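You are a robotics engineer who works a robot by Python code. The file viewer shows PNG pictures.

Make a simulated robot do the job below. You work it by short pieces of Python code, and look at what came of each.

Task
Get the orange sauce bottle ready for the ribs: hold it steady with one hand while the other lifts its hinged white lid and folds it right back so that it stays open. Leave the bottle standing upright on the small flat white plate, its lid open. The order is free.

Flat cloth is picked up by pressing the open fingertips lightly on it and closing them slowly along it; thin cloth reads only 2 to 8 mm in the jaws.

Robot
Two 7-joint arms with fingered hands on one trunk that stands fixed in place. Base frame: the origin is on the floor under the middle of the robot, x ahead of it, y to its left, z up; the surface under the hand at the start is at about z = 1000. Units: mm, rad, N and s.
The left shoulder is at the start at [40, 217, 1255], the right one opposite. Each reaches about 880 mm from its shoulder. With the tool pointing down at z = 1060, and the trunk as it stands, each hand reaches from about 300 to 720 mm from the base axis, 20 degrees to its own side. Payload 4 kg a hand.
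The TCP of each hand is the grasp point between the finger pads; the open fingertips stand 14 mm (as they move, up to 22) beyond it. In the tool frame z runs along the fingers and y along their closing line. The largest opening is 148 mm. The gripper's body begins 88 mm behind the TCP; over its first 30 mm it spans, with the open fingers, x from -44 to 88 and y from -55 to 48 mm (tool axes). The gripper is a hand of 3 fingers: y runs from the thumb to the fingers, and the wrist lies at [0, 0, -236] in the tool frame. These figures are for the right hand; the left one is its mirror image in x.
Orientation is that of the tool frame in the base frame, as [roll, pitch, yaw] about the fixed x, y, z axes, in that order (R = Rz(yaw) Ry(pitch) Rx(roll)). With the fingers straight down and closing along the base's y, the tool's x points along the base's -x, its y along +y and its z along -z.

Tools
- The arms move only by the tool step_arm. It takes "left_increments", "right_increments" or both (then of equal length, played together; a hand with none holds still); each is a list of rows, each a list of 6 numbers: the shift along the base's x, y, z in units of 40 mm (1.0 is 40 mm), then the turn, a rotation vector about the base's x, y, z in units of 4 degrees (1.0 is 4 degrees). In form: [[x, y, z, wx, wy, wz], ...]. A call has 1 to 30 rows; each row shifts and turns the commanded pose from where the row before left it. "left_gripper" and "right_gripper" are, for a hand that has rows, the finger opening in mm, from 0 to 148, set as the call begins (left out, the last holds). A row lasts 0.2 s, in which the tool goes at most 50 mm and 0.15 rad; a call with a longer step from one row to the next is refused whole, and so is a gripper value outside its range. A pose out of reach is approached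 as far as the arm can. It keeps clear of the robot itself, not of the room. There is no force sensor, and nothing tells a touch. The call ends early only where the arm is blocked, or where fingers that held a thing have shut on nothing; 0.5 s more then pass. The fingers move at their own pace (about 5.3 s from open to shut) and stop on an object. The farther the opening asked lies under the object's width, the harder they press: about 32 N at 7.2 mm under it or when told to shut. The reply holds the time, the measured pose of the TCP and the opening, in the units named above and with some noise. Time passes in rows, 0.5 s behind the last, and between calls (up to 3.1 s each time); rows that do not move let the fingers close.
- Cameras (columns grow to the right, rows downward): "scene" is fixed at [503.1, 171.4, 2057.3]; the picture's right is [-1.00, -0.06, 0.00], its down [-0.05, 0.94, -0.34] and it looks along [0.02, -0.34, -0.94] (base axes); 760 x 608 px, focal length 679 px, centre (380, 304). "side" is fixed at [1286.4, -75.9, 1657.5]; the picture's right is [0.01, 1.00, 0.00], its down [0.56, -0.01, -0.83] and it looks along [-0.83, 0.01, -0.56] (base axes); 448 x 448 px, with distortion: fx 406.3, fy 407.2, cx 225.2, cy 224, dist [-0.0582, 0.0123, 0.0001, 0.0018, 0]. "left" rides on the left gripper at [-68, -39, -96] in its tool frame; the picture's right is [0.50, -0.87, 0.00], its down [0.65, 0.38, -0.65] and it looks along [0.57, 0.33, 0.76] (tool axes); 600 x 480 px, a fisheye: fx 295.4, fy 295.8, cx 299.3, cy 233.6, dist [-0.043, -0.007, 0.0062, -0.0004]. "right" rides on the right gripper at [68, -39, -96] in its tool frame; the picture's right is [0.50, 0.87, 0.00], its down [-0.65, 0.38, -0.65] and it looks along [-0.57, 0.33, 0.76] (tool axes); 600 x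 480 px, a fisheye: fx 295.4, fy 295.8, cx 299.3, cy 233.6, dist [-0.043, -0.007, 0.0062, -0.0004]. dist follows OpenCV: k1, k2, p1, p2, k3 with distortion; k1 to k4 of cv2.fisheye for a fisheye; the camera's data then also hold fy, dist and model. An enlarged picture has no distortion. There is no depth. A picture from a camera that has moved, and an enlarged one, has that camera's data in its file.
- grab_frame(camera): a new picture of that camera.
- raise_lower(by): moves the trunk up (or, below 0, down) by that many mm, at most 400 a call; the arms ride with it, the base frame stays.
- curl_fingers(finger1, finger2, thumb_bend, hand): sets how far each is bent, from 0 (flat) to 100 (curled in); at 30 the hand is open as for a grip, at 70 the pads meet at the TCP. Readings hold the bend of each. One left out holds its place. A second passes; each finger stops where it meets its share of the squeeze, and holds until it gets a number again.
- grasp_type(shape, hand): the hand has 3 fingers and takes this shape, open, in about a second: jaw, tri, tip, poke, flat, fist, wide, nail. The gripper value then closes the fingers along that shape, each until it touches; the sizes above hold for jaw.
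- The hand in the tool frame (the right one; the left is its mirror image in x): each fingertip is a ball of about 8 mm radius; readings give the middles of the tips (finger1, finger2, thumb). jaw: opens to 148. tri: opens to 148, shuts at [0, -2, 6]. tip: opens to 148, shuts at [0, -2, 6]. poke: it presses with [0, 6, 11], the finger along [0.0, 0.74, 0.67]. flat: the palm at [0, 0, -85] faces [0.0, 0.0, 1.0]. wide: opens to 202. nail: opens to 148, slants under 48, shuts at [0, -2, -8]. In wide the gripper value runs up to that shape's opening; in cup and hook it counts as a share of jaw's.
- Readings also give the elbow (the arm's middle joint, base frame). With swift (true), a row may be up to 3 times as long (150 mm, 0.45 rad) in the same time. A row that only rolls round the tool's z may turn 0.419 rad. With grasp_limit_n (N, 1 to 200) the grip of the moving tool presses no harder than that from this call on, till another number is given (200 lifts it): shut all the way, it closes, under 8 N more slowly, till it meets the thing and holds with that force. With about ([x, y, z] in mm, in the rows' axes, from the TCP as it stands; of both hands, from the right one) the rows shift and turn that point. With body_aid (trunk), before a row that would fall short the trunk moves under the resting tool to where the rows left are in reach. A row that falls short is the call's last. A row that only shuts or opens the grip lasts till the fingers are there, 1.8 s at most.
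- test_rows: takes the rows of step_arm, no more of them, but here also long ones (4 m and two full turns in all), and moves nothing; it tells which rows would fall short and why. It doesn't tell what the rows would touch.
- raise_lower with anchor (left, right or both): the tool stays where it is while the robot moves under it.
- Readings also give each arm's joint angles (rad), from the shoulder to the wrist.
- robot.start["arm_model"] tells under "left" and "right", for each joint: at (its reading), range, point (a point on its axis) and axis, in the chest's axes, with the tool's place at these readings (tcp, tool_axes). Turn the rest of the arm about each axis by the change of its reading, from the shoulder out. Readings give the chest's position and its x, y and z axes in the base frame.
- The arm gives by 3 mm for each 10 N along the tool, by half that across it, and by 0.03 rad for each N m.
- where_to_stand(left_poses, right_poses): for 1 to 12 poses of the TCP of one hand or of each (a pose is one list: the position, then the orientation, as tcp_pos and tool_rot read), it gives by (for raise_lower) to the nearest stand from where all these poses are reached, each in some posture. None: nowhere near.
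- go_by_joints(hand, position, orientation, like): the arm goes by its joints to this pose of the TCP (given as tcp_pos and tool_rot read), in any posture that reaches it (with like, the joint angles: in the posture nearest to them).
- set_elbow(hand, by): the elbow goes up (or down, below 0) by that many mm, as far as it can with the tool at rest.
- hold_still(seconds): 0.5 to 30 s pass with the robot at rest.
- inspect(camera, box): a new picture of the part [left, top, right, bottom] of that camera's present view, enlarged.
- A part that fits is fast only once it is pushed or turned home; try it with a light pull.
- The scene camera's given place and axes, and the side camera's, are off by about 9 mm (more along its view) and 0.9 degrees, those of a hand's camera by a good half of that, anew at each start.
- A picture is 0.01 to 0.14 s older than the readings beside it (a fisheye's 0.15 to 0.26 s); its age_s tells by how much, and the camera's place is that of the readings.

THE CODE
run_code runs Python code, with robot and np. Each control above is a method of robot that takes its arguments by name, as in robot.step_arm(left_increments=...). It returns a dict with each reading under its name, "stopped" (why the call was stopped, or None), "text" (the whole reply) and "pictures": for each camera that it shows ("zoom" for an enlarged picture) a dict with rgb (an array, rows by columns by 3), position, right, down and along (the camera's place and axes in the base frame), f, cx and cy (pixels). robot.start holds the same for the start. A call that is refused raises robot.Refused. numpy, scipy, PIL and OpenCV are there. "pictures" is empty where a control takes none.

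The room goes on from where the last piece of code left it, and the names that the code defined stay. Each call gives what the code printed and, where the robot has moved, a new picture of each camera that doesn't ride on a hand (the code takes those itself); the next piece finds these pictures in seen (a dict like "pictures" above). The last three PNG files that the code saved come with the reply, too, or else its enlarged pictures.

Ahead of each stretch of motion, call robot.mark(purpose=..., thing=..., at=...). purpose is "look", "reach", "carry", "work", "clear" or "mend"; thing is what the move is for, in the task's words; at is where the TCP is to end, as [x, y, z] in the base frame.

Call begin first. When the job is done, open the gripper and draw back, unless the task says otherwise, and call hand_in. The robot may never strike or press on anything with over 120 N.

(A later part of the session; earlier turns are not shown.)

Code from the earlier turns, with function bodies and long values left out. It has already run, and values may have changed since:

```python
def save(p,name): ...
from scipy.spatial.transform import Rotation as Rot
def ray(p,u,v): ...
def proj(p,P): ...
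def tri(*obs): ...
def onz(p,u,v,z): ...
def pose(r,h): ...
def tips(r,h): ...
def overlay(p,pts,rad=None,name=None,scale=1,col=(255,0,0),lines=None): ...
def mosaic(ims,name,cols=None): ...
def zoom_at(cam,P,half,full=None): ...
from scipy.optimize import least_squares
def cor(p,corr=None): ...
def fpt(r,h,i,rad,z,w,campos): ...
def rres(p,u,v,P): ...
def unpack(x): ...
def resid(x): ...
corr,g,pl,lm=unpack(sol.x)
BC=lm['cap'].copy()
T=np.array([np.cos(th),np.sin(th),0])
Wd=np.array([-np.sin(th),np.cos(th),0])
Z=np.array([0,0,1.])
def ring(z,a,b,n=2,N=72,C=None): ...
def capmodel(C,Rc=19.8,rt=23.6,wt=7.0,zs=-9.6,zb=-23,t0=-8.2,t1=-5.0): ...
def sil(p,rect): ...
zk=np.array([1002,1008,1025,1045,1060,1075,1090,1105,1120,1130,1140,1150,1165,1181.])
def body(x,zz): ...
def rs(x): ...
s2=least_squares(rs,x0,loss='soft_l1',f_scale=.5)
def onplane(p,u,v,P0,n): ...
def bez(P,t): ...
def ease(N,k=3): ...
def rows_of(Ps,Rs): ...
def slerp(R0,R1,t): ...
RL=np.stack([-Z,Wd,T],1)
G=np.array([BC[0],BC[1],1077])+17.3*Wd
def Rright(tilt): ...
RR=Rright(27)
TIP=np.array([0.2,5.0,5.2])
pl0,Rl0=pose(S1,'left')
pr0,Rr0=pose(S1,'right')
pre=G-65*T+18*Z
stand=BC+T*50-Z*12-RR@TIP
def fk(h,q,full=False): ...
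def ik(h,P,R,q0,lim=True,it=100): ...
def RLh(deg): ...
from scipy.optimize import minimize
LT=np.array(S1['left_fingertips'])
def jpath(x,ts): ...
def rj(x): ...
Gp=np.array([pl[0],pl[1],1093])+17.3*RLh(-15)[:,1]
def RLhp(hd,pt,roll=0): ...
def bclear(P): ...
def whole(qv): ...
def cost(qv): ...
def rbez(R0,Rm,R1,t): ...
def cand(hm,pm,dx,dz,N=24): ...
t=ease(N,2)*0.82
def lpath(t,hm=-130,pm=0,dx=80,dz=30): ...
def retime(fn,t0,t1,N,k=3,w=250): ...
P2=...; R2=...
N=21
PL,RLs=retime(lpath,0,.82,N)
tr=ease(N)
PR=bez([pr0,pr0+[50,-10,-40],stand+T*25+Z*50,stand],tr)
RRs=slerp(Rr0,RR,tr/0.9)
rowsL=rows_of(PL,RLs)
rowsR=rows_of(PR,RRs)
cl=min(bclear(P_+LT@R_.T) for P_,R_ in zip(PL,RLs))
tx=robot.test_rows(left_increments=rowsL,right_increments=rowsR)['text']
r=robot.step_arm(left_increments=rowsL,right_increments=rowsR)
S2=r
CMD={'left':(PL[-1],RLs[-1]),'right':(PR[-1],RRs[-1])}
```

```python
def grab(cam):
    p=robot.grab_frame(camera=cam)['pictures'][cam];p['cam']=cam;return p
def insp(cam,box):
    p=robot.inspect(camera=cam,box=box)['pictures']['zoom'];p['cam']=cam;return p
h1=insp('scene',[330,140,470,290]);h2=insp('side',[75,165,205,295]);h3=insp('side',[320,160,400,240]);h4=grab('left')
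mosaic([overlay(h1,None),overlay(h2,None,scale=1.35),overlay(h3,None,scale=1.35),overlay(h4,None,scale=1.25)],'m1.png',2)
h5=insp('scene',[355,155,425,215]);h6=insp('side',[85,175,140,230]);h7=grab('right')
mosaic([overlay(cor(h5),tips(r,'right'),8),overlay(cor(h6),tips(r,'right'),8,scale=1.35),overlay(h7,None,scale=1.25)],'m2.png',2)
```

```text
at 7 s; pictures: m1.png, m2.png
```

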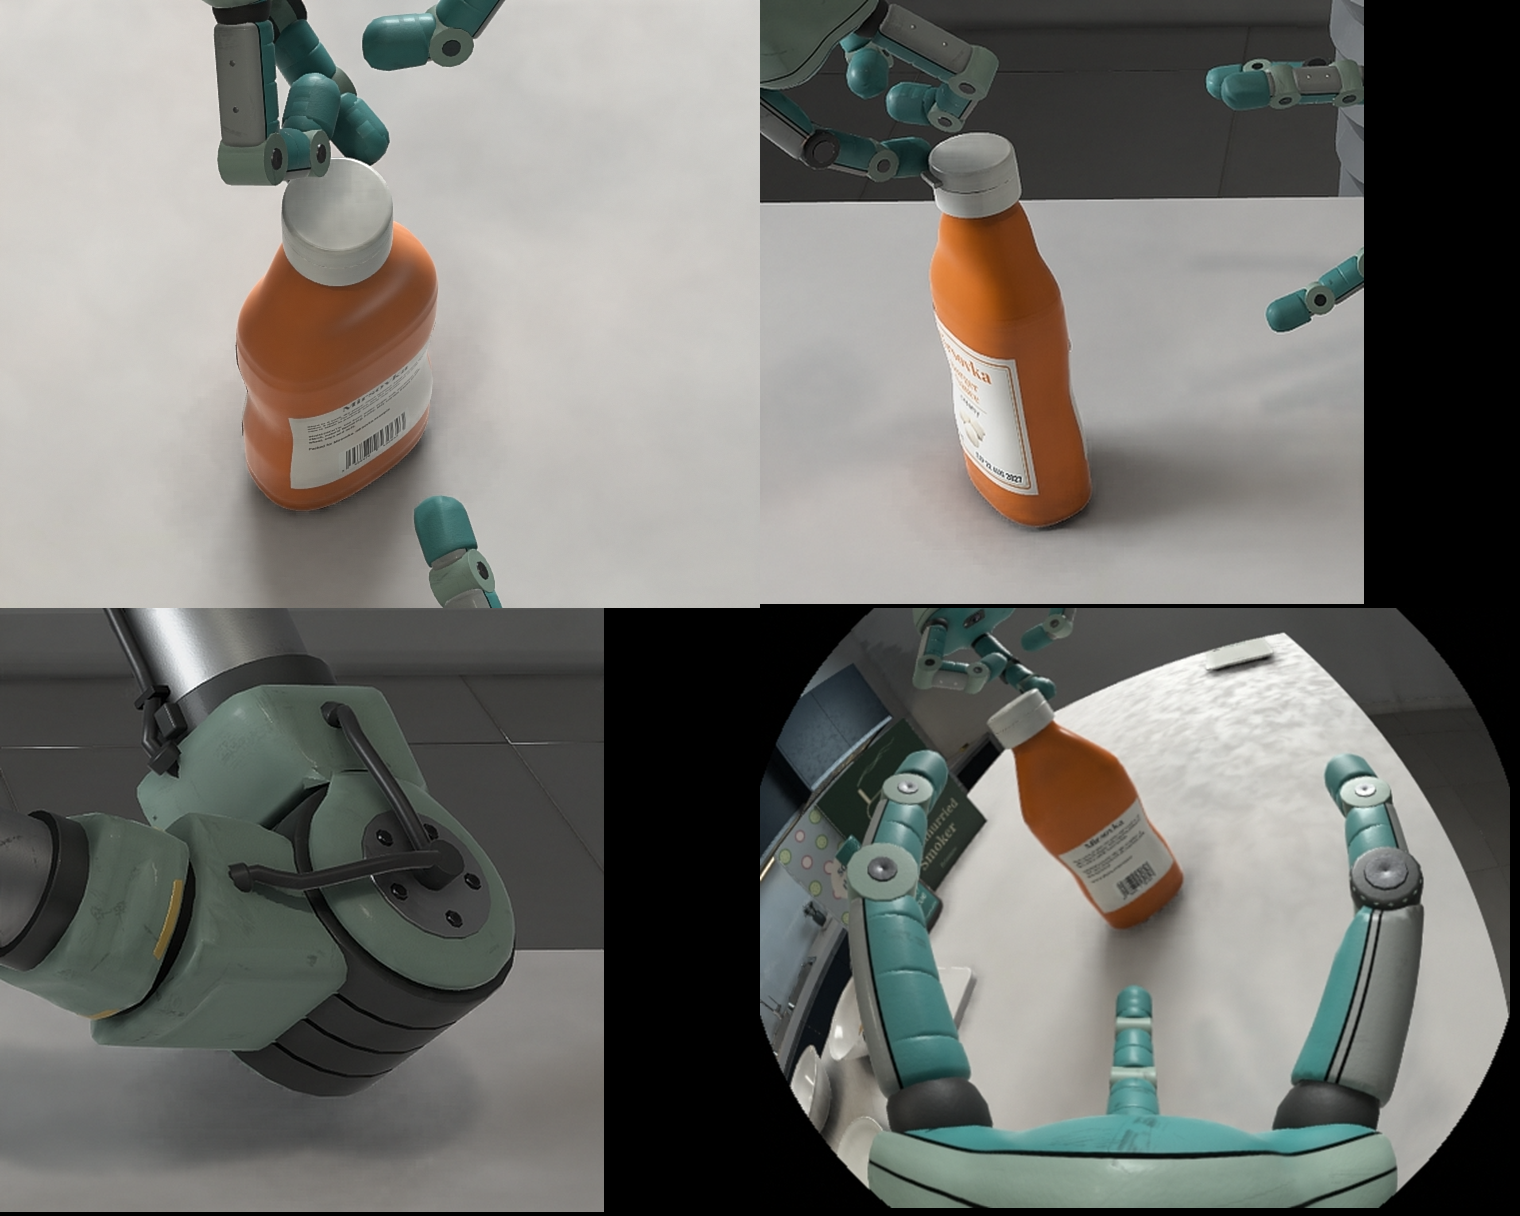

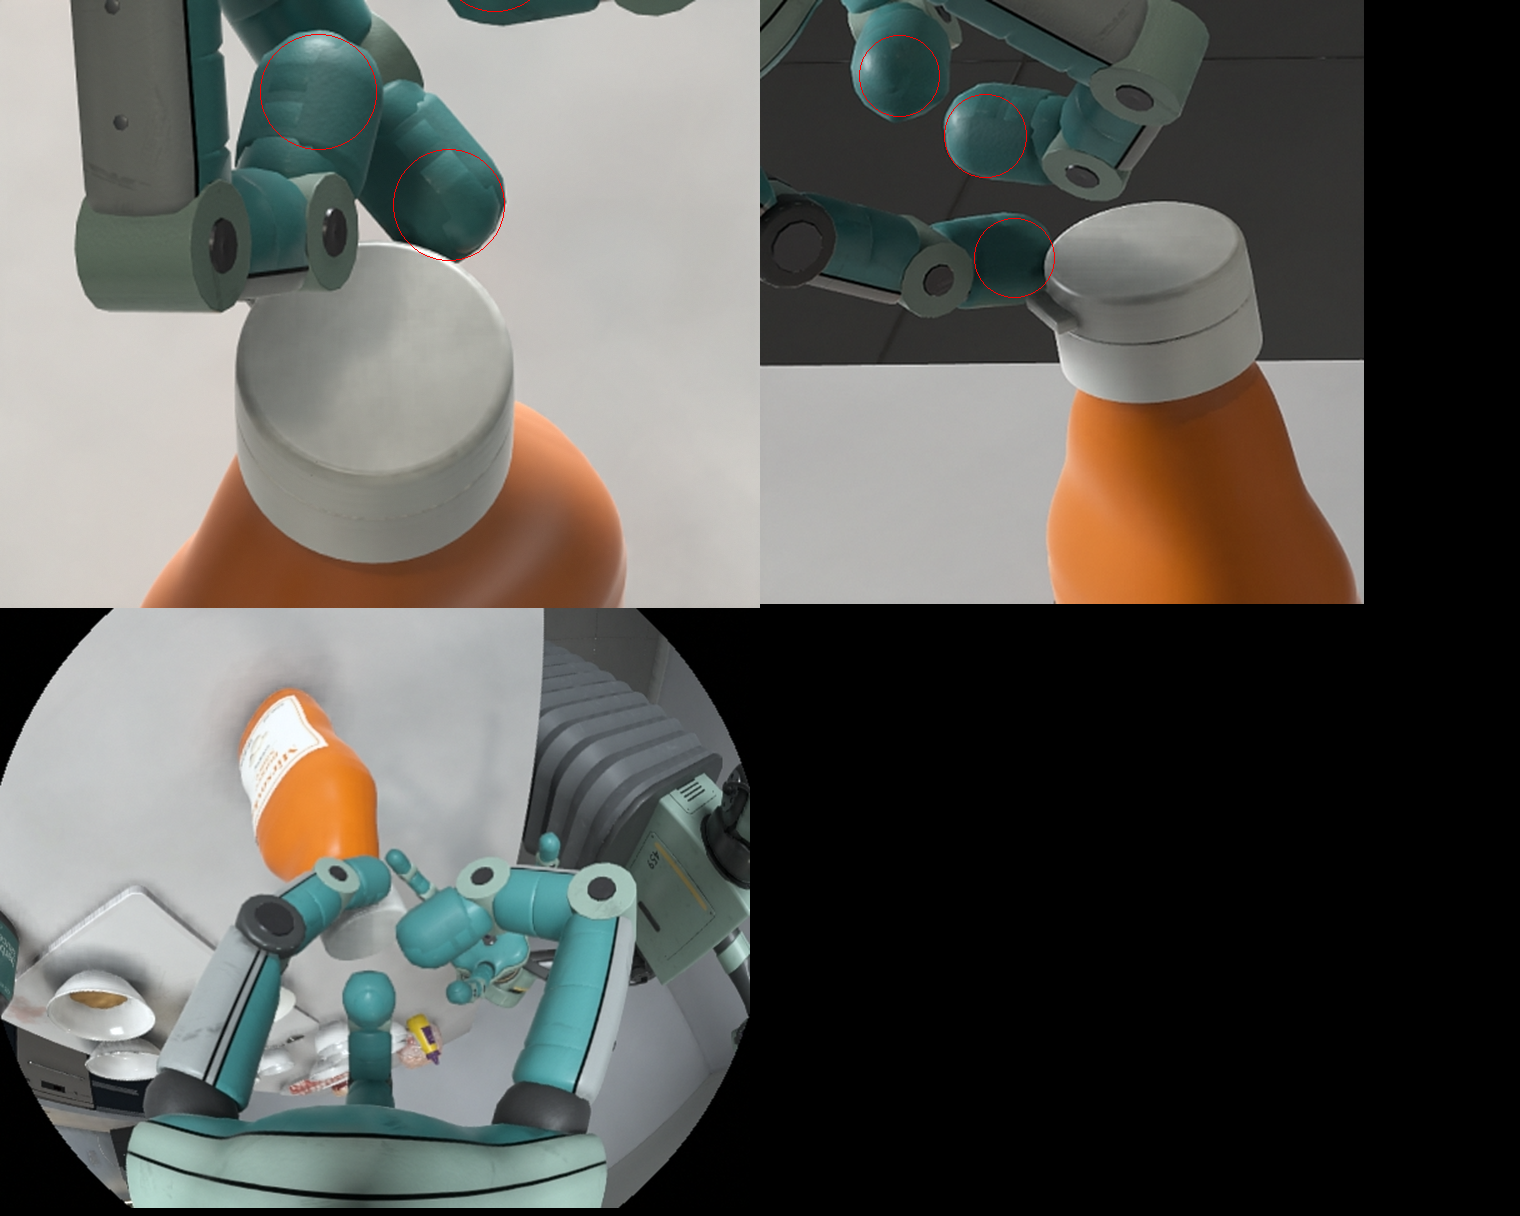

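```python
print(tri((cor(h5),375,360),(cor(h6),(1147-760)/1.35,252/1.35)))
C2,_=tri((cor(h5),375,360),(cor(h6),(1147-760)/1.35,252/1.35))
print(tips(r,'right'),np.linalg.norm((tips(r,'right')[2]-C2)[:2]))
prof=[(z,a,b) for z,a,b in zip(zk,s2.x[:14],s2.x[14:28])][:-1]
def setB(C,deg):
    global BC,T,Wd
    BC=np.array(C,float);th=np.radians(deg);T=np.array([np.cos(th),np.sin(th),0]);Wd=np.array([-np.sin(th),np.cos(th),0])
tb=onz(cor(h6),(1060-760)/1.35,324/1.35,1200.);print(tb,np.degrees(np.arctan2(*(tb-C2)[1::-1]))-np.degrees(np.arctan2(6.9,23)),np.linalg.norm((tb-C2)[:2]))
setB([C2[0],C2[1],1204.8],-50)
def model(): return [ring(z,a,b,2.43) for z,a,b in [prof[i] for i in (0,1,3,5,7,9)]]+capmodel(BC,20,23.3,7,-9.8,-23.4,-7.2,-4.8)
L=model()
h8=zoom_at('left',BC-100*Z,110,h4);h9=zoom_at('right',BC-110*Z,110,h7)
mosaic([overlay(cor(h1),None,lines=L),overlay(cor(h2),None,lines=L,scale=1.35),overlay(cor(h8),None,lines=L),overlay(cor(h9),None,lines=L)],'m1.png',2)
```

```text
(array([ 526.09, -301.45, 1204.34]), [0.3, 0.3])
[[ 511.61 -348.23 1236.74]
 [ 535.07 -325.72 1235.97]
 [ 516.88 -330.92 1197.75]] 30.876680459577692
[ 546.41 -314.72 1200.  ] -49.860255071686495 24.27070626974885
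at 7 s; pictures: m1.png
```

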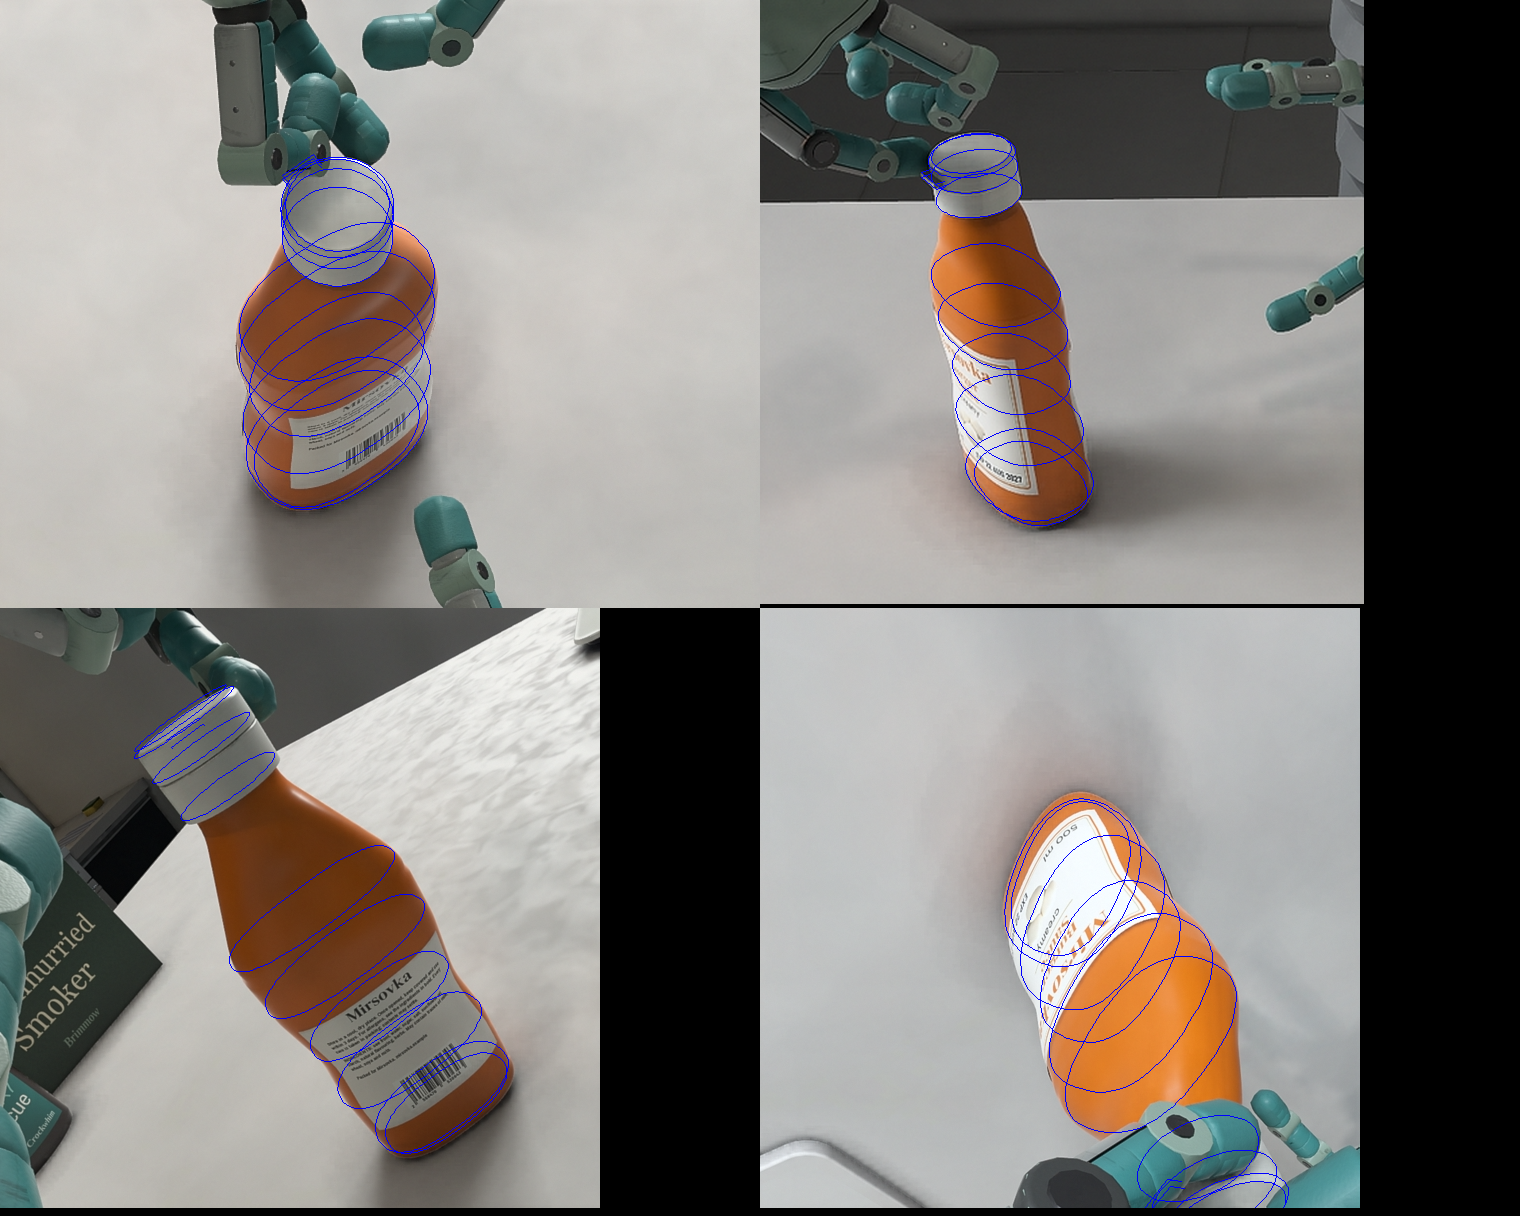

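```python
print(robot.test_rows(left_increments=[[0,0,.1,0,0,0]]).keys())
setB([C2[0],C2[1],1204.6],-50)
RL=np.stack([-Z,Wd,T],1)
G=np.array([BC[0],BC[1],1076])+17.3*Wd
qc=np.array(S2['left_joint angles']);print(fk('left',qc)[0],S2['left_tcp_pos'])
def ik_elb(h,P,R,ez,q0):
    def f(q):
        p,Rt,pts,_=fk(h,q,True)
        return np.r_[(P-p)/100,Rot.from_matrix(R@Rt.T).as_rotvec()*3,(pts[3,2]-ez)/300]
    return least_squares(f,q0).x
for ez in (1080,1120,1160,1200,1240): print(ez,ik_elb('left',G,RL,ez,[1.31,-0.11,-1.9,1.73,-0.03,-1.38,-2.49]))
for back,up,ez in ((65,18,1190),(85,30,1200),(100,35,1210)):
    V=G-back*T+up*Z
    qv=ik_elb('left',V,RL,ez,[1.31,-0.11,-1.9,1.73,-0.03,-1.38,-2.49]);print(V,qv)
    for s in np.linspace(0,1,9):
        P_,R_,pts,_=fk('left',qc+s*(qv-qc),True);tp=P_+LT@R_.T
        print('  ',P_.round(),R_[:,2],R_[:,0],'elb',pts[3].round(),'clear',round(bclear(tp)),round(tp[:,2].min()))
```

```text
dict_keys(['stopped', 'text', 'every row is in reach', 'left fingertips at the last pose, as now bent (base frame)', 'pictures'])
[ 432.52 -178.54 1147.44] [438.3, -178.7, 1145.4]
1080 [ 1.07 -0.05 -1.53  1.53 -0.25 -0.8  -2.99]
1120 [ 1.2  -0.05 -1.71  1.53 -0.25 -0.9  -2.73]
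1160 [ 1.33 -0.08 -1.87  1.53 -0.23 -0.99 -2.5 ]
1200 [ 1.46 -0.13 -2.04  1.53 -0.18 -1.09 -2.27]
1240 [ 1.58 -0.21 -2.21  1.53 -0.11 -1.19 -2.04]
[ 497.56 -240.53 1094.  ] [ 1.43  0.02 -1.95  1.84 -0.11 -1.23 -2.42]
   [ 433. -179. 1147.] [ 0.24 -0.96 -0.1 ] [-0.08  0.08 -0.99] elb [ 345.  309. 1074.] clear 97 1074
   [ 377. -209. 1161.] [ 0.03 -1.   -0.01] [-0.06  0.01 -1.  ] elb [ 356.  295. 1086.] clear 94 1088
   [ 340. -226. 1181.] [-0.11 -0.99  0.1 ] [-0.09 -0.09 -0.99] elb [ 366.  280. 1099.] clear 114 1108
   [ 327. -239. 1200.] [-0.14 -0.97  0.22] [-0.15 -0.2  -0.97] elb [ 374.  266. 1113.] clear 124 1128
   [ 337. -251. 1209.] [-0.07 -0.95  0.3 ] [-0.19 -0.28 -0.94] elb [ 382.  251. 1127.] clear 117 1138
   [ 366. -262. 1203.] [ 0.07 -0.94  0.32] [-0.19 -0.33 -0.92] elb [ 388.  237. 1142.] clear 85 1131
   [ 407. -268. 1180.] [ 0.25 -0.93  0.27] [-0.15 -0.31 -0.94] elb [ 394.  224. 1158.] clear 41 1105
   [ 453. -263. 1140.] [ 0.46 -0.88  0.15] [-0.08 -0.21 -0.98] elb [ 398.  210. 1174.] clear 5 1066
   [ 498. -241. 1094.] [ 0.64 -0.77 -0.  ] [ 0.  0. -1.] elb [ 400.  197. 1190.] clear 35 1023
[ 484.7  -225.21 1106.  ] [ 1.45  0.06 -1.96  1.94 -0.07 -1.3  -2.42]
   [ 433. -179. 1147.] [ 0.24 -0.96 -0.1 ] [-0.08  0.08 -0.99] elb [ 345.  309. 1074.] clear 97 1074
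   [ 373. -207. 1165.] [ 0.02 -1.   -0.  ] [-0.06  0.   -1.  ] elb [ 356.  296. 1087.] clear 97 1092
   [ 332. -222. 1189.] [-0.12 -0.99  0.12] [-0.09 -0.11 -0.99] elb [ 366.  283. 1102.] clear 122 1117
   [ 317. -231. 1211.] [-0.16 -0.96  0.24] [-0.15 -0.22 -0.96] elb [ 375.  270. 1117.] clear 139 1140
   [ 326. -241. 1223.] [-0.09 -0.94  0.33] [-0.19 -0.31 -0.93] elb [ 383.  258. 1132.] clear 135 1153
   [ 355. -250. 1219.] [ 0.06 -0.94  0.35] [-0.2  -0.35 -0.91] elb [ 390.  245. 1149.] clear 103 1147
   [ 396. -255. 1195.] [ 0.25 -0.92  0.29] [-0.16 -0.33 -0.93] elb [ 395.  233. 1165.] clear 55 1121
   [ 441. -249. 1154.] [ 0.45 -0.88  0.16] [-0.08 -0.22 -0.97] elb [ 399.  221. 1182.] clear 23 1079
   [ 485. -225. 1106.] [ 0.64 -0.77 -0.  ] [ 0.  0. -1.] elb [ 403.  209. 1200.] clear 50 1035
[ 475.06 -213.72 1111.  ] [ 1.48  0.07 -1.98  2.01 -0.04 -1.36 -2.39]
   [ 433. -179. 1147.] [ 0.24 -0.96 -0.1 ] [-0.08  0.08 -0.99] elb [ 345.  309. 1074.] clear 97 1074
   [ 369. -207. 1168.] [ 0.01 -1.    0.  ] [-0.05 -0.   -1.  ] elb [ 357.  297. 1089.] clear 100 1095
   [ 325. -220. 1193.] [-0.14 -0.98  0.13] [-0.09 -0.12 -0.99] elb [ 367.  285. 1104.] clear 129 1121
   [ 308. -227. 1217.] [-0.17 -0.95  0.26] [-0.15 -0.23 -0.96] elb [ 376.  272. 1120.] clear 151 1146
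   [ 317. -235. 1230.] [-0.1  -0.93  0.35] [-0.21 -0.32 -0.92] elb [ 384.  261. 1137.] clear 149 1160
   [ 345. -244. 1226.] [ 0.05 -0.93  0.36] [-0.22 -0.36 -0.91] elb [ 391.  249. 1155.] clear 118 1155
   [ 386. -248. 1201.] [ 0.24 -0.92  0.3 ] [-0.17 -0.34 -0.92] elb [ 397.  237. 1173.] clear 67 1127
   [ 431. -240. 1160.] [ 0.45 -0.88  0.16] [-0.09 -0.23 -0.97] elb [ 401.  226. 1191.] clear 36 1085
   [ 475. -214. 1111.] [ 0.64 -0.77 -0.  ] [ 0.  0. -1.] elb [ 404.  215. 1210.] clear 62 1040
at 7 s; pictures: scene, side
```

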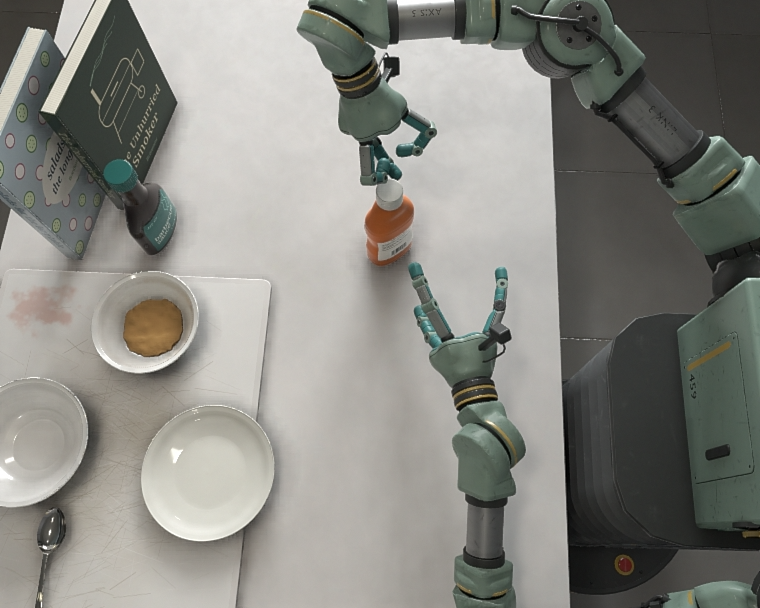

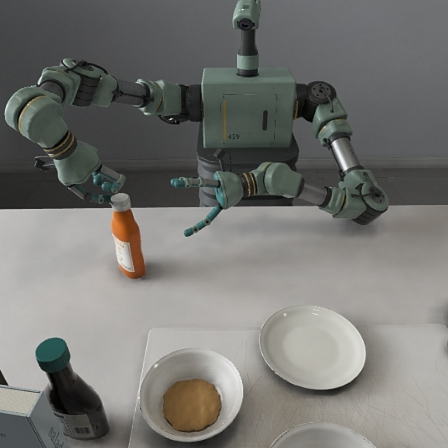

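```python
pre=G-65*T+18*Z;OFF=np.array([5.8,0,-2])
def whole(qv):
    F=[fk('left',qc+s*(qv-qc)) for s in np.linspace(0,1,9)];F=[(a+OFF,b) for a,b in F]
    V,Rv=F[-1];tt=np.linspace(0,1,5)[1:]
    F+=list(zip(bez([V,pre-30*T+10*Z,pre],tt),slerp(Rv,RL,tt)))
    return F
def cost(qv):
    F=whole(qv);Ps=np.array([f[0] for f in F])
    Ln=np.linalg.norm(np.diff(Ps,axis=0),axis=1).sum()
    An=sum(Rot.from_matrix(F[i+1][1]@F[i][1].T).magnitude() for i in range(len(F)-1))
    cl=min(bclear(f[0]+LT@f[1].T) for f in F[:9]);zl=min((f[0]+LT@f[1].T)[:,2].min() for f in F[:9])
    el=fk('left',qv,True)[2][3]
    return Ln+200*An+4*max(0,65-cl)+4*max(0,1045-zl)+800*max(0,qv[5]+0.7)+2*max(0,1190-el[2])+500*max(0,-2.6-qv[6])
o=minimize(cost,[1.48,0.2,-1.9,2.05,-0.04,-0.8,-2.45],method='Nelder-Mead',options=dict(maxfev=700))
qv=o.x;print(qv,o.fun,fk('left',qv,True)[2][[3,5]])
for P_,R_ in whole(qv): print(P_.round(),R_[:,2],R_[:,0],round(bclear(P_+LT@R_.T)),round((P_+LT@R_.T)[:,2].min()))
def Rright(tilt,hd):
    a=np.radians(tilt);d=np.array([np.cos(np.radians(hd)),np.sin(np.radians(hd)),0])
    z=d*np.sin(a)-Z*np.cos(a);y=d*np.cos(a)+Z*np.sin(a)
    return np.stack([np.cross(y,z),y,z],1)
TIP=np.array(S2['right_fingertips'][2]);RR=Rright(27,118)
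pr0,Rr0=pose(S2,'right');tp0=pr0+Rr0@TIP
tst=BC+42*T-15*Z;tt=ease(7,2)
TP=bez([tp0,tp0+[12,-14,0],tst],tt);RRs=slerp(Rr0,RR,tt);PR=TP-RRs@TIP
print(np.linalg.norm((TP-BC)[:,:2],axis=1)-28)
q=S2['right_joint angles']
for P_ in (PR[-1],PR[-1]-14*T+20*Z,PR[-1]-55*T+45*Z,PR[-1]-100*T+15*Z):
    q,e=ik('right',P_,RR,q);print(q,e,fk('right',q,True)[2][3])
rowsR=rows_of(PR,RRs)
print(robot.test_rows(right_increments=rowsR+rows_of([PR[-1],PR[-1]-14*T+20*Z,PR[-1]-55*T+45*Z,PR[-1]-100*T+15*Z],[RR]*4))['text'])
```

```text
[ 1.58  0.25 -1.86  2.04 -0.03 -0.7  -2.6 ] 674.5256706705746 [[ 401.43  276.55 1247.29]
 [ 367.26    9.56 1172.41]]
[ 438. -179. 1145.] [ 0.24 -0.96 -0.1 ] [-0.08  0.08 -0.99] 94 1072
[ 387. -198. 1156.] [ 0.04 -1.   -0.06] [-0.06  0.06 -1.  ] 97 1083
[ 349. -207. 1172.] [-0.1  -0.99 -0.  ] [-0.07  0.01 -1.  ] 116 1099
[ 330. -212. 1190.] [-0.17 -0.98  0.07] [-0.11 -0.05 -0.99] 130 1116
[ 330. -217. 1203.] [-0.17 -0.98  0.12] [-0.15 -0.1  -0.98] 130 1128
[ 347. -223. 1206.] [-0.09 -0.99  0.14] [-0.19 -0.12 -0.97] 115 1130
[ 378. -227. 1195.] [ 0.04 -0.99  0.1 ] [-0.21 -0.1  -0.97] 88 1118
[ 416. -224. 1170.] [ 0.2  -0.98 -0.01] [-0.2  -0.03 -0.98] 65 1092
[ 458. -207. 1132.] [ 0.36 -0.92 -0.16] [-0.19  0.1  -0.98] 68 1056
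[ 468. -213. 1119.] [ 0.44 -0.89 -0.13] [-0.15  0.07 -0.99] 62 1044
[ 478. -221. 1108.] [ 0.51 -0.86 -0.09] [-0.1   0.04 -0.99] 53 1035
[ 488. -230. 1100.] [ 0.58 -0.81 -0.05] [-0.05  0.02 -1.  ] 44 1028
[ 498. -241. 1094.] [ 0.64 -0.77 -0.  ] [ 0.  0. -1.] 35 1023
[ 2.88  4.42  6.98  8.86 10.26 11.48 12.98 14.  ]
[-1.12  2.52  0.97  0.74 -1.51  2.31  0.33] 1.877330673977198e-07 [ 327.45 -410.42 1374.77]
[-1.07  2.5   0.99  0.81 -1.51  2.31  0.39] 4.176365491677237e-05 [ 318.61 -414.69 1387.89]
[-0.99  2.45  1.06  1.04 -1.47  2.24  0.62] 3.0831429214067875e-06 [ 296.95 -431.66 1404.16]
[-1.03  2.35  1.16  1.34 -1.41  2.02  0.93] 5.053711592115119e-07 [ 282.94 -457.76 1386.97]
every row is in reach
right fingertips at the last pose, as now bent (base frame): [[476.0, -270.0, 1245.0], [506.0, -256.0, 1245.0], [487.0, -256.0, 1207.0]]
at 7 s; pictures: scene, side
```

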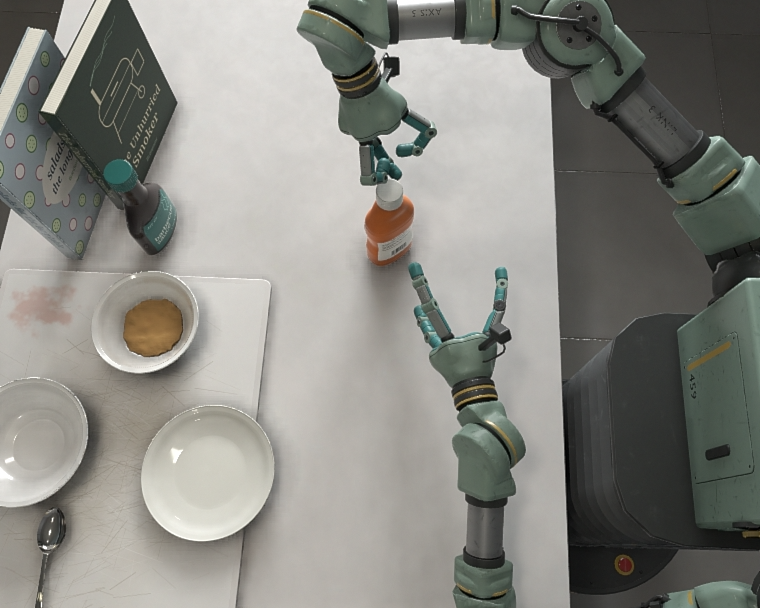

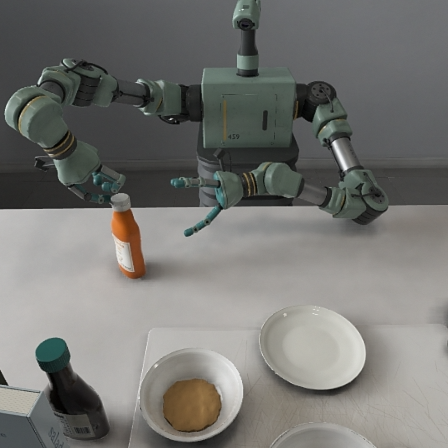

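```python
fl=lambda v:[float(x) for x in v]
def brief(r):
    for h in ('left','right'):
        p,R=pose(r,h)
        print(h,p,'z',R[:,2].round(3),'open',r[h+'_opening'],'tips',r[h+'_fingertips'],'q',r[h+'_joint angles'],'elbow',r[h+'_elbow'])
        if h in CMD: print('   err',p-CMD[h][0],np.degrees(Rot.from_matrix(R@CMD[h][1].T).as_rotvec()))
    print(r['t'],r['stopped'],r['trunk travel left (down, up)'],r['chest position'])
robot.mark(purpose='mend',thing='hinged white lid',at=fl(PR[-1]))
r=robot.step_arm(right_increments=rowsR)
CMD={'left':pose(S2,'left'),'right':(PR[-1],RRs[-1])};brief(r)
if r['stopped'] is None:
    V,Rv=fk('left',qv);V=V+OFF;Rv=Rot.from_matrix(Rv).as_matrix()
    robot.mark(purpose='mend',thing='orange sauce bottle',at=fl(V))
    r=robot.go_by_joints(hand='left',position=fl(V),orientation=fl(Rot.from_matrix(Rv).as_euler('xyz')),like=fl(qv))
    CMD['left']=(V,Rv);brief(r)
S3=r
```

```text
left [ 438.2 -178.9 1145.6] z [ 0.24 -0.96 -0.1 ] open 148.1 tips [[-71.1, 40.8, 6.8], [70.7, 41.6, 5.5], [-0.2, -81.5, 5.5]] q [1.005, 0.335, -1.182, 2.087, -2.611, 0.634, -1.239] elbow [345.9, 312.7, 1075.1]
   err [-0.1 -0.2  0.2] [0.05 0.03 0.11]
right [ 551.9 -334.7 1196.2] z [-0.22  0.4  -0.89] open 0.1 tips [[15.8, 9.8, -32.2], [-16.7, 8.6, -31.9], [-0.2, -0.3, 6.4]] q [-1.087, 2.494, 0.962, 0.81, -1.487, 2.283, 0.37] elbow [319.2, -416.8, 1383.1]
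   err [-2.25  1.34  0.76] [-0.02  0.32  0.4 ]
9.7 None [-425.0, 81.0] [6.3, -1.2, 1254.0]
left [ 457.9 -207.3 1130.6] z [ 0.36 -0.92 -0.16] open 148.1 tips [[-71.1, 40.8, 6.8], [70.7, 41.6, 5.5], [-0.2, -81.5, 5.5]] q [1.593, 0.241, -1.876, 2.04, -0.052, -0.709, -2.567] elbow [401.5, 278.9, 1251.5]
   err [ 0.4  -0.21 -1.24] [-0.03 -0.11 -0.  ]
right [ 552.6 -334.2 1196.8] z [-0.22  0.4  -0.89] open 0.1 tips [[15.8, 9.8, -32.2], [-16.7, 8.6, -31.9], [-0.2, -0.3, 6.4]] q [-1.089, 2.494, 0.977, 0.81, -1.503, 2.293, 0.372] elbow [316.4, -416.8, 1378.7]
   err [-1.55  1.84  1.36] [-0.02  0.32  0.4 ]
14.4 None [-425.0, 81.0] [5.6, -2.0, 1251.4]
at 14 s; pictures: scene, side
```

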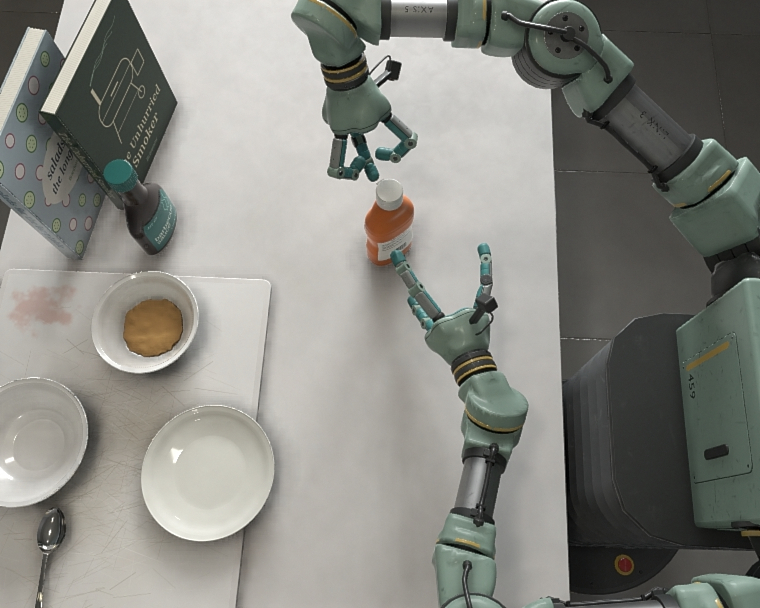

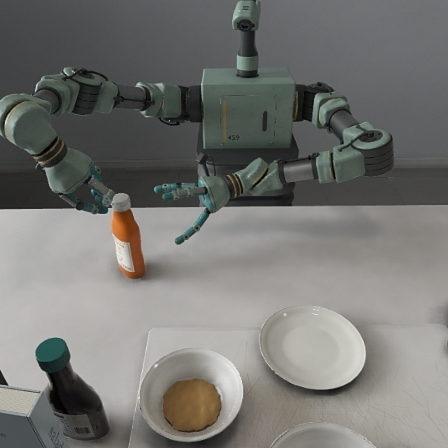

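```python
def jointpts(r,h,p):
    return np.array([fpt(r,h,i,*g[:3],p['position']) for i in range(3)])
def view(r,P,half=(70,60,110),name='m1.png',L=None,cams=('scene','side','left')):
    L=model() if L is None else L
    pts=np.r_[tips(r,'left'),tips(r,'right')];ims=[];ps=[]
    for cam,hf in zip(cams,half):
        p=zoom_at(cam,P,hf,cor(grab(cam)));ps.append(p);q=cor(p)
        ok=(pts-q['position'])@q['along']>20
        ims.append(overlay(q,pts[ok],8,lines=L,scale={'scene':1,'side':608/448}.get(cam,1)))
    mosaic(ims,name,2);return ps
v=view(S3,(BC+S3['left_tcp_pos'])/2-50*Z,(75,65,120))
v=view(S3,BC+15*T-10*Z,(30,25,35,70),'m2.png',cams=('scene','side','left','right'))
```

```text
at 14 s; pictures: m1.png, m2.png
```

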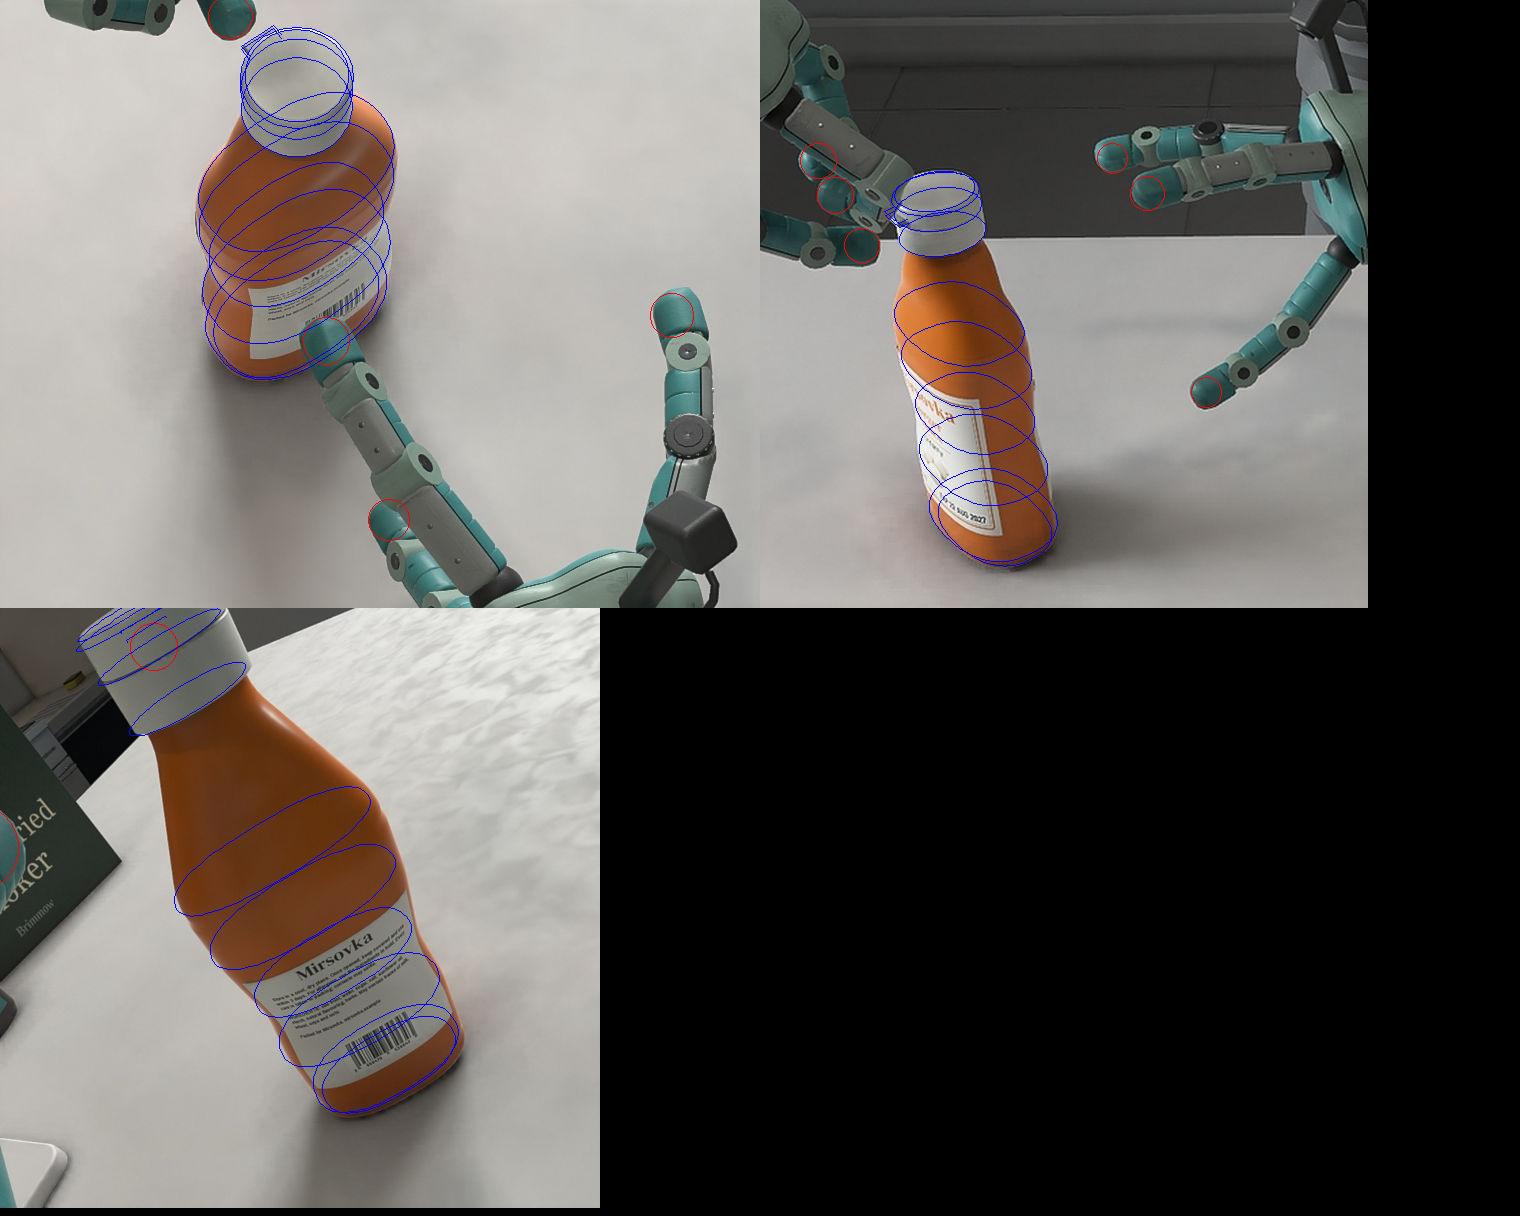

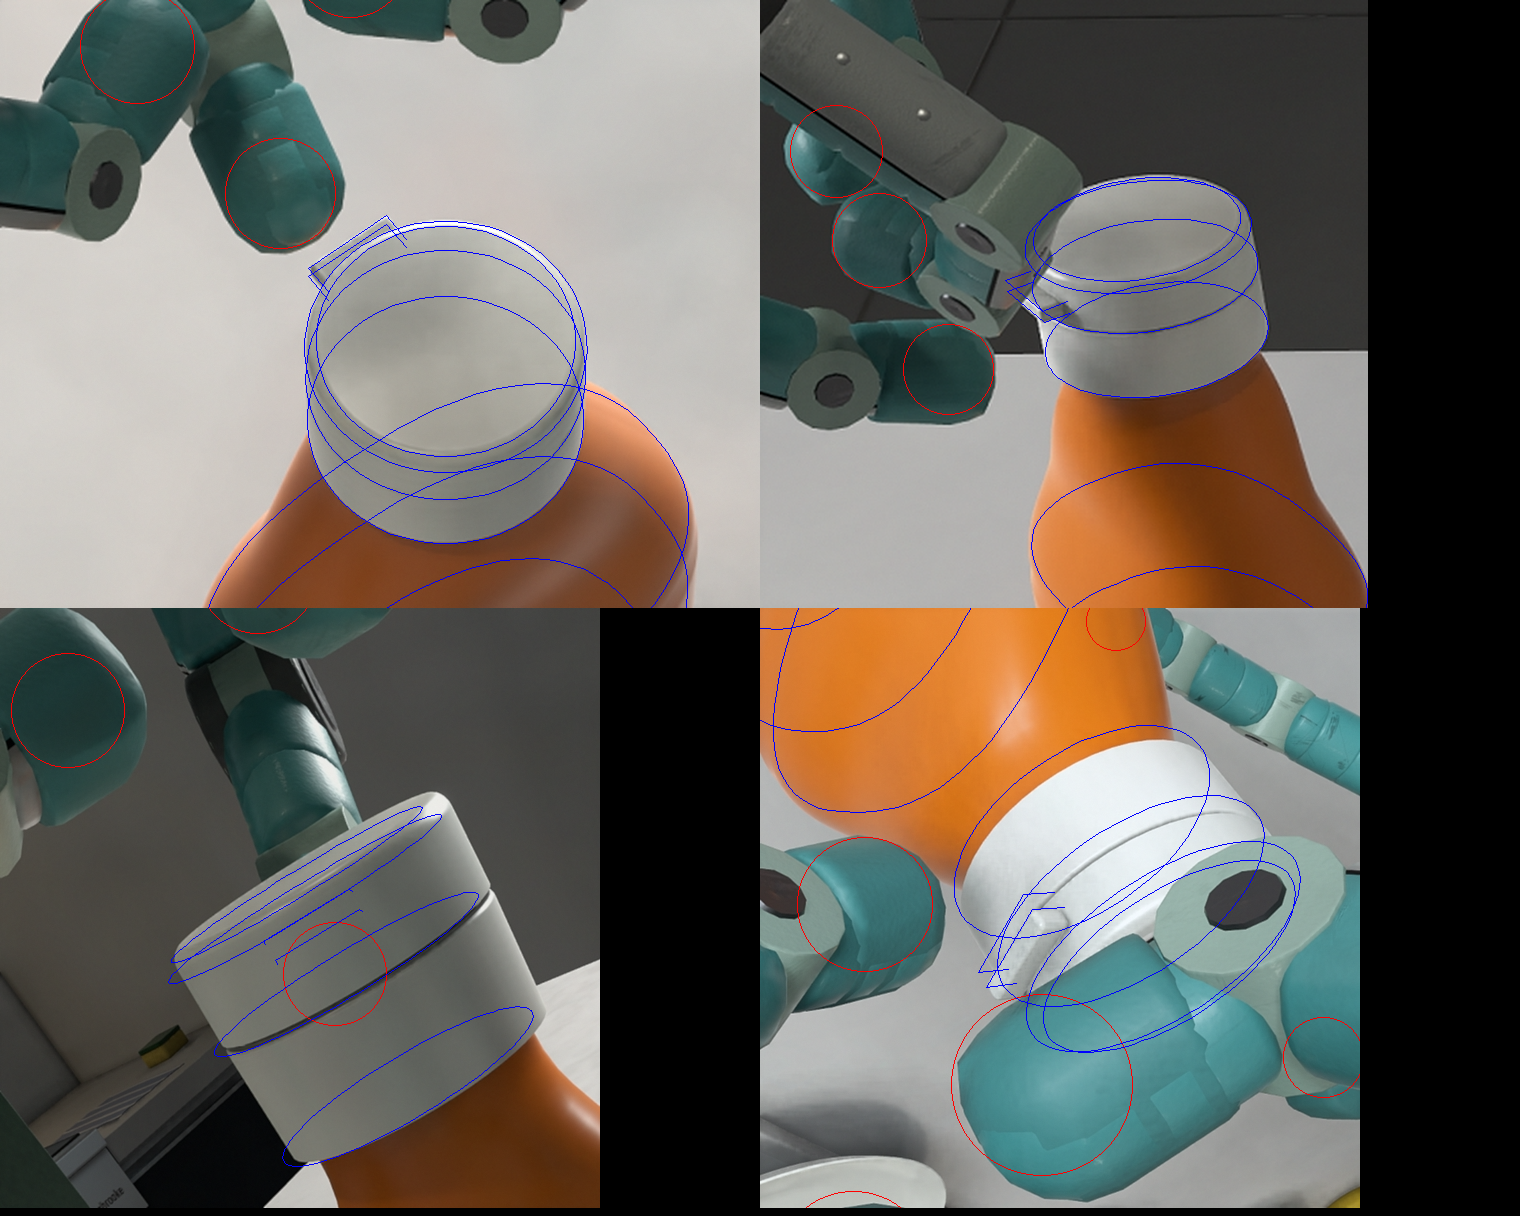

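```python
G1=np.array([BC[0],BC[1],1087])+21*Wd
G=np.array([BC[0],BC[1],1076])+18.3*Wd
V,Rv=CMD['left']
def app(t):
    s=np.clip(t/0.55,0,1);s=s*s*(3-2*s)
    return bez([V,G1-95*T+12*Z+3*Wd,G1-70*T+3*Z+2*Wd,G1-35*T,G1],t),slerp(Rv,RL,s)
t=ease(14,2);PL,RLs=app(t)
LT2=LT*[77/82,77/82,1]
for P_,R_ in zip(PL,RLs):
    tp=P_+LT2@R_.T-BC*[1,1,0];print(P_.round(),np.c_[tp@T,tp@Wd,tp[:,2]].round().tolist())
rowsL=rows_of(PL,RLs);print(np.linalg.norm(np.array(rowsL)[:,3:],axis=1).max()*4)
Gp=np.array([pl[0],pl[1],1093])+18.3*RLh(-20)[:,1]
print(robot.test_rows(left_increments=rowsL+rows_of([G1,G,G+60*Z,Gp+40*Z,Gp],[RL,RL,RL,RLh(-20),RLh(-20)]))['text'])
```

```text
[ 458. -207. 1132.] [[-85.0, 48.0, 1191.0], [-113.0, 38.0, 1061.0], [-134.0, -66.0, 1142.0]]
[ 461. -208. 1127.] [[-82.0, 50.0, 1186.0], [-110.0, 40.0, 1056.0], [-130.0, -64.0, 1137.0]]
[ 469. -211. 1118.] [[-78.0, 54.0, 1178.0], [-102.0, 45.0, 1048.0], [-121.0, -61.0, 1127.0]]
[ 476. -215. 1111.] [[-75.0, 57.0, 1173.0], [-95.0, 49.0, 1041.0], [-110.0, -59.0, 1118.0]]
[ 482. -219. 1106.] [[-72.0, 59.0, 1169.0], [-86.0, 53.0, 1036.0], [-98.0, -57.0, 1110.0]]
[ 488. -224. 1101.] [[-69.0, 60.0, 1166.0], [-78.0, 57.0, 1033.0], [-85.0, -56.0, 1104.0]]
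[ 494. -230. 1097.] [[-65.0, 60.0, 1163.0], [-69.0, 59.0, 1030.0], [-73.0, -55.0, 1098.0]]
[ 500. -237. 1094.] [[-59.0, 60.0, 1161.0], [-61.0, 61.0, 1027.0], [-61.0, -55.0, 1094.0]]
[ 506. -244. 1092.] [[-50.0, 60.0, 1158.0], [-51.0, 61.0, 1025.0], [-51.0, -55.0, 1092.0]]
[ 513. -251. 1090.] [[-40.0, 60.0, 1157.0], [-42.0, 61.0, 1023.0], [-42.0, -55.0, 1090.0]]
[ 519. -259. 1089.] [[-30.0, 60.0, 1155.0], [-31.0, 61.0, 1022.0], [-31.0, -55.0, 1089.0]]
[ 525. -267. 1088.] [[-20.0, 60.0, 1155.0], [-21.0, 60.0, 1021.0], [-21.0, -55.0, 1088.0]]
[ 532. -276. 1087.] [[-9.0, 59.0, 1154.0], [-11.0, 60.0, 1021.0], [-11.0, -55.0, 1087.0]]
[ 539. -284. 1087.] [[1.0, 59.0, 1154.0], [0.0, 60.0, 1021.0], [0.0, -56.0, 1087.0]]
[ 542. -288. 1087.] [[7.0, 59.0, 1154.0], [6.0, 60.0, 1021.0], [5.0, -56.0, 1087.0]]
4.49726798363274
every row is in reach
left fingertips at the last pose, as now bent (base frame): [[805.0, 141.0, 1164.0], [805.0, 141.0, 1022.0], [763.0, 26.0, 1093.0]]
at 14 s; pictures: scene, side
```

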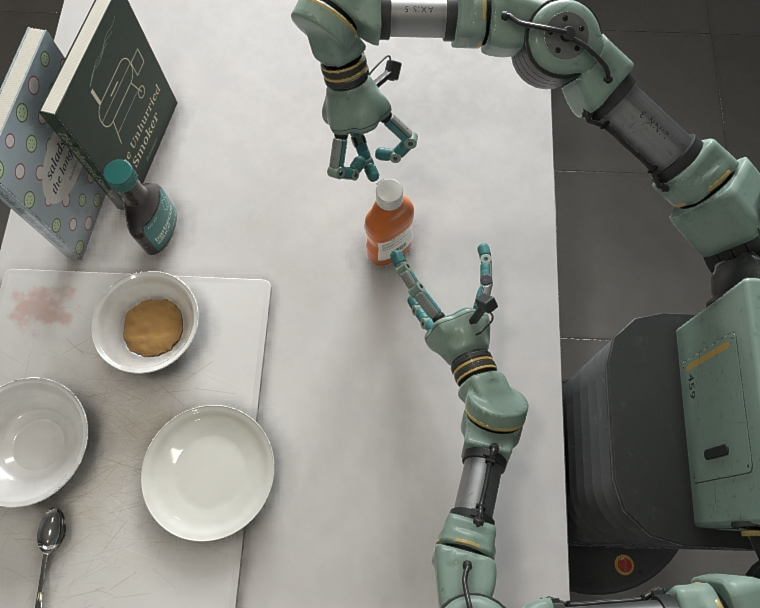

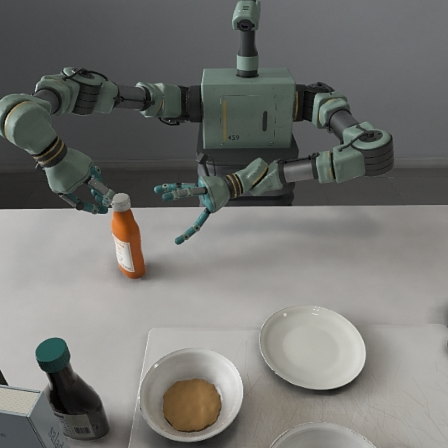

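```python
robot.mark(purpose='reach',thing='orange sauce bottle',at=fl(G))
r=robot.step_arm(left_increments=rowsL,left_gripper=138);CMD['left']=(G1,RL);brief(r);S4=r
tp=tips(r,'left')-BC*[1,1,0];print(np.c_[tp@T,tp@Wd,tp[:,2]])
v=view(r,BC-110*Z,(65,60,200,130),cams=('scene','side','left','right'))
```

```text
left [ 542.1 -288.1 1086.7] z [ 0.65 -0.76 -0.  ] open 137.6 tips [[-65.5, 37.7, 6.0], [65.8, 37.3, 5.0], [-0.4, -76.4, 6.3]] q [1.351, -0.065, -1.841, 1.587, -0.178, -1.012, -2.545] elbow [394.3, 166.0, 1166.5]
   err [-0.07 -0.15 -0.3 ] [0.11 0.25 0.14]
right [ 552.7 -334.3 1196.9] z [-0.22  0.4  -0.89] open 0.1 tips [[15.8, 9.8, -32.2], [-16.7, 8.6, -31.9], [-0.2, -0.3, 6.4]] q [-1.089, 2.496, 0.979, 0.812, -1.503, 2.292, 0.375] elbow [316.4, -416.8, 1378.7]
   err [-1.45  1.74  1.46] [-0.02  0.32  0.4 ]
17.5 None [-425.0, 81.0] [5.7, -3.5, 1251.7]
[[   6.26   58.7  1152.1 ]
 [   4.69   58.02 1020.8 ]
 [   6.56  -55.54 1087.23]]
at 18 s; pictures: scene, side, m1.png
```

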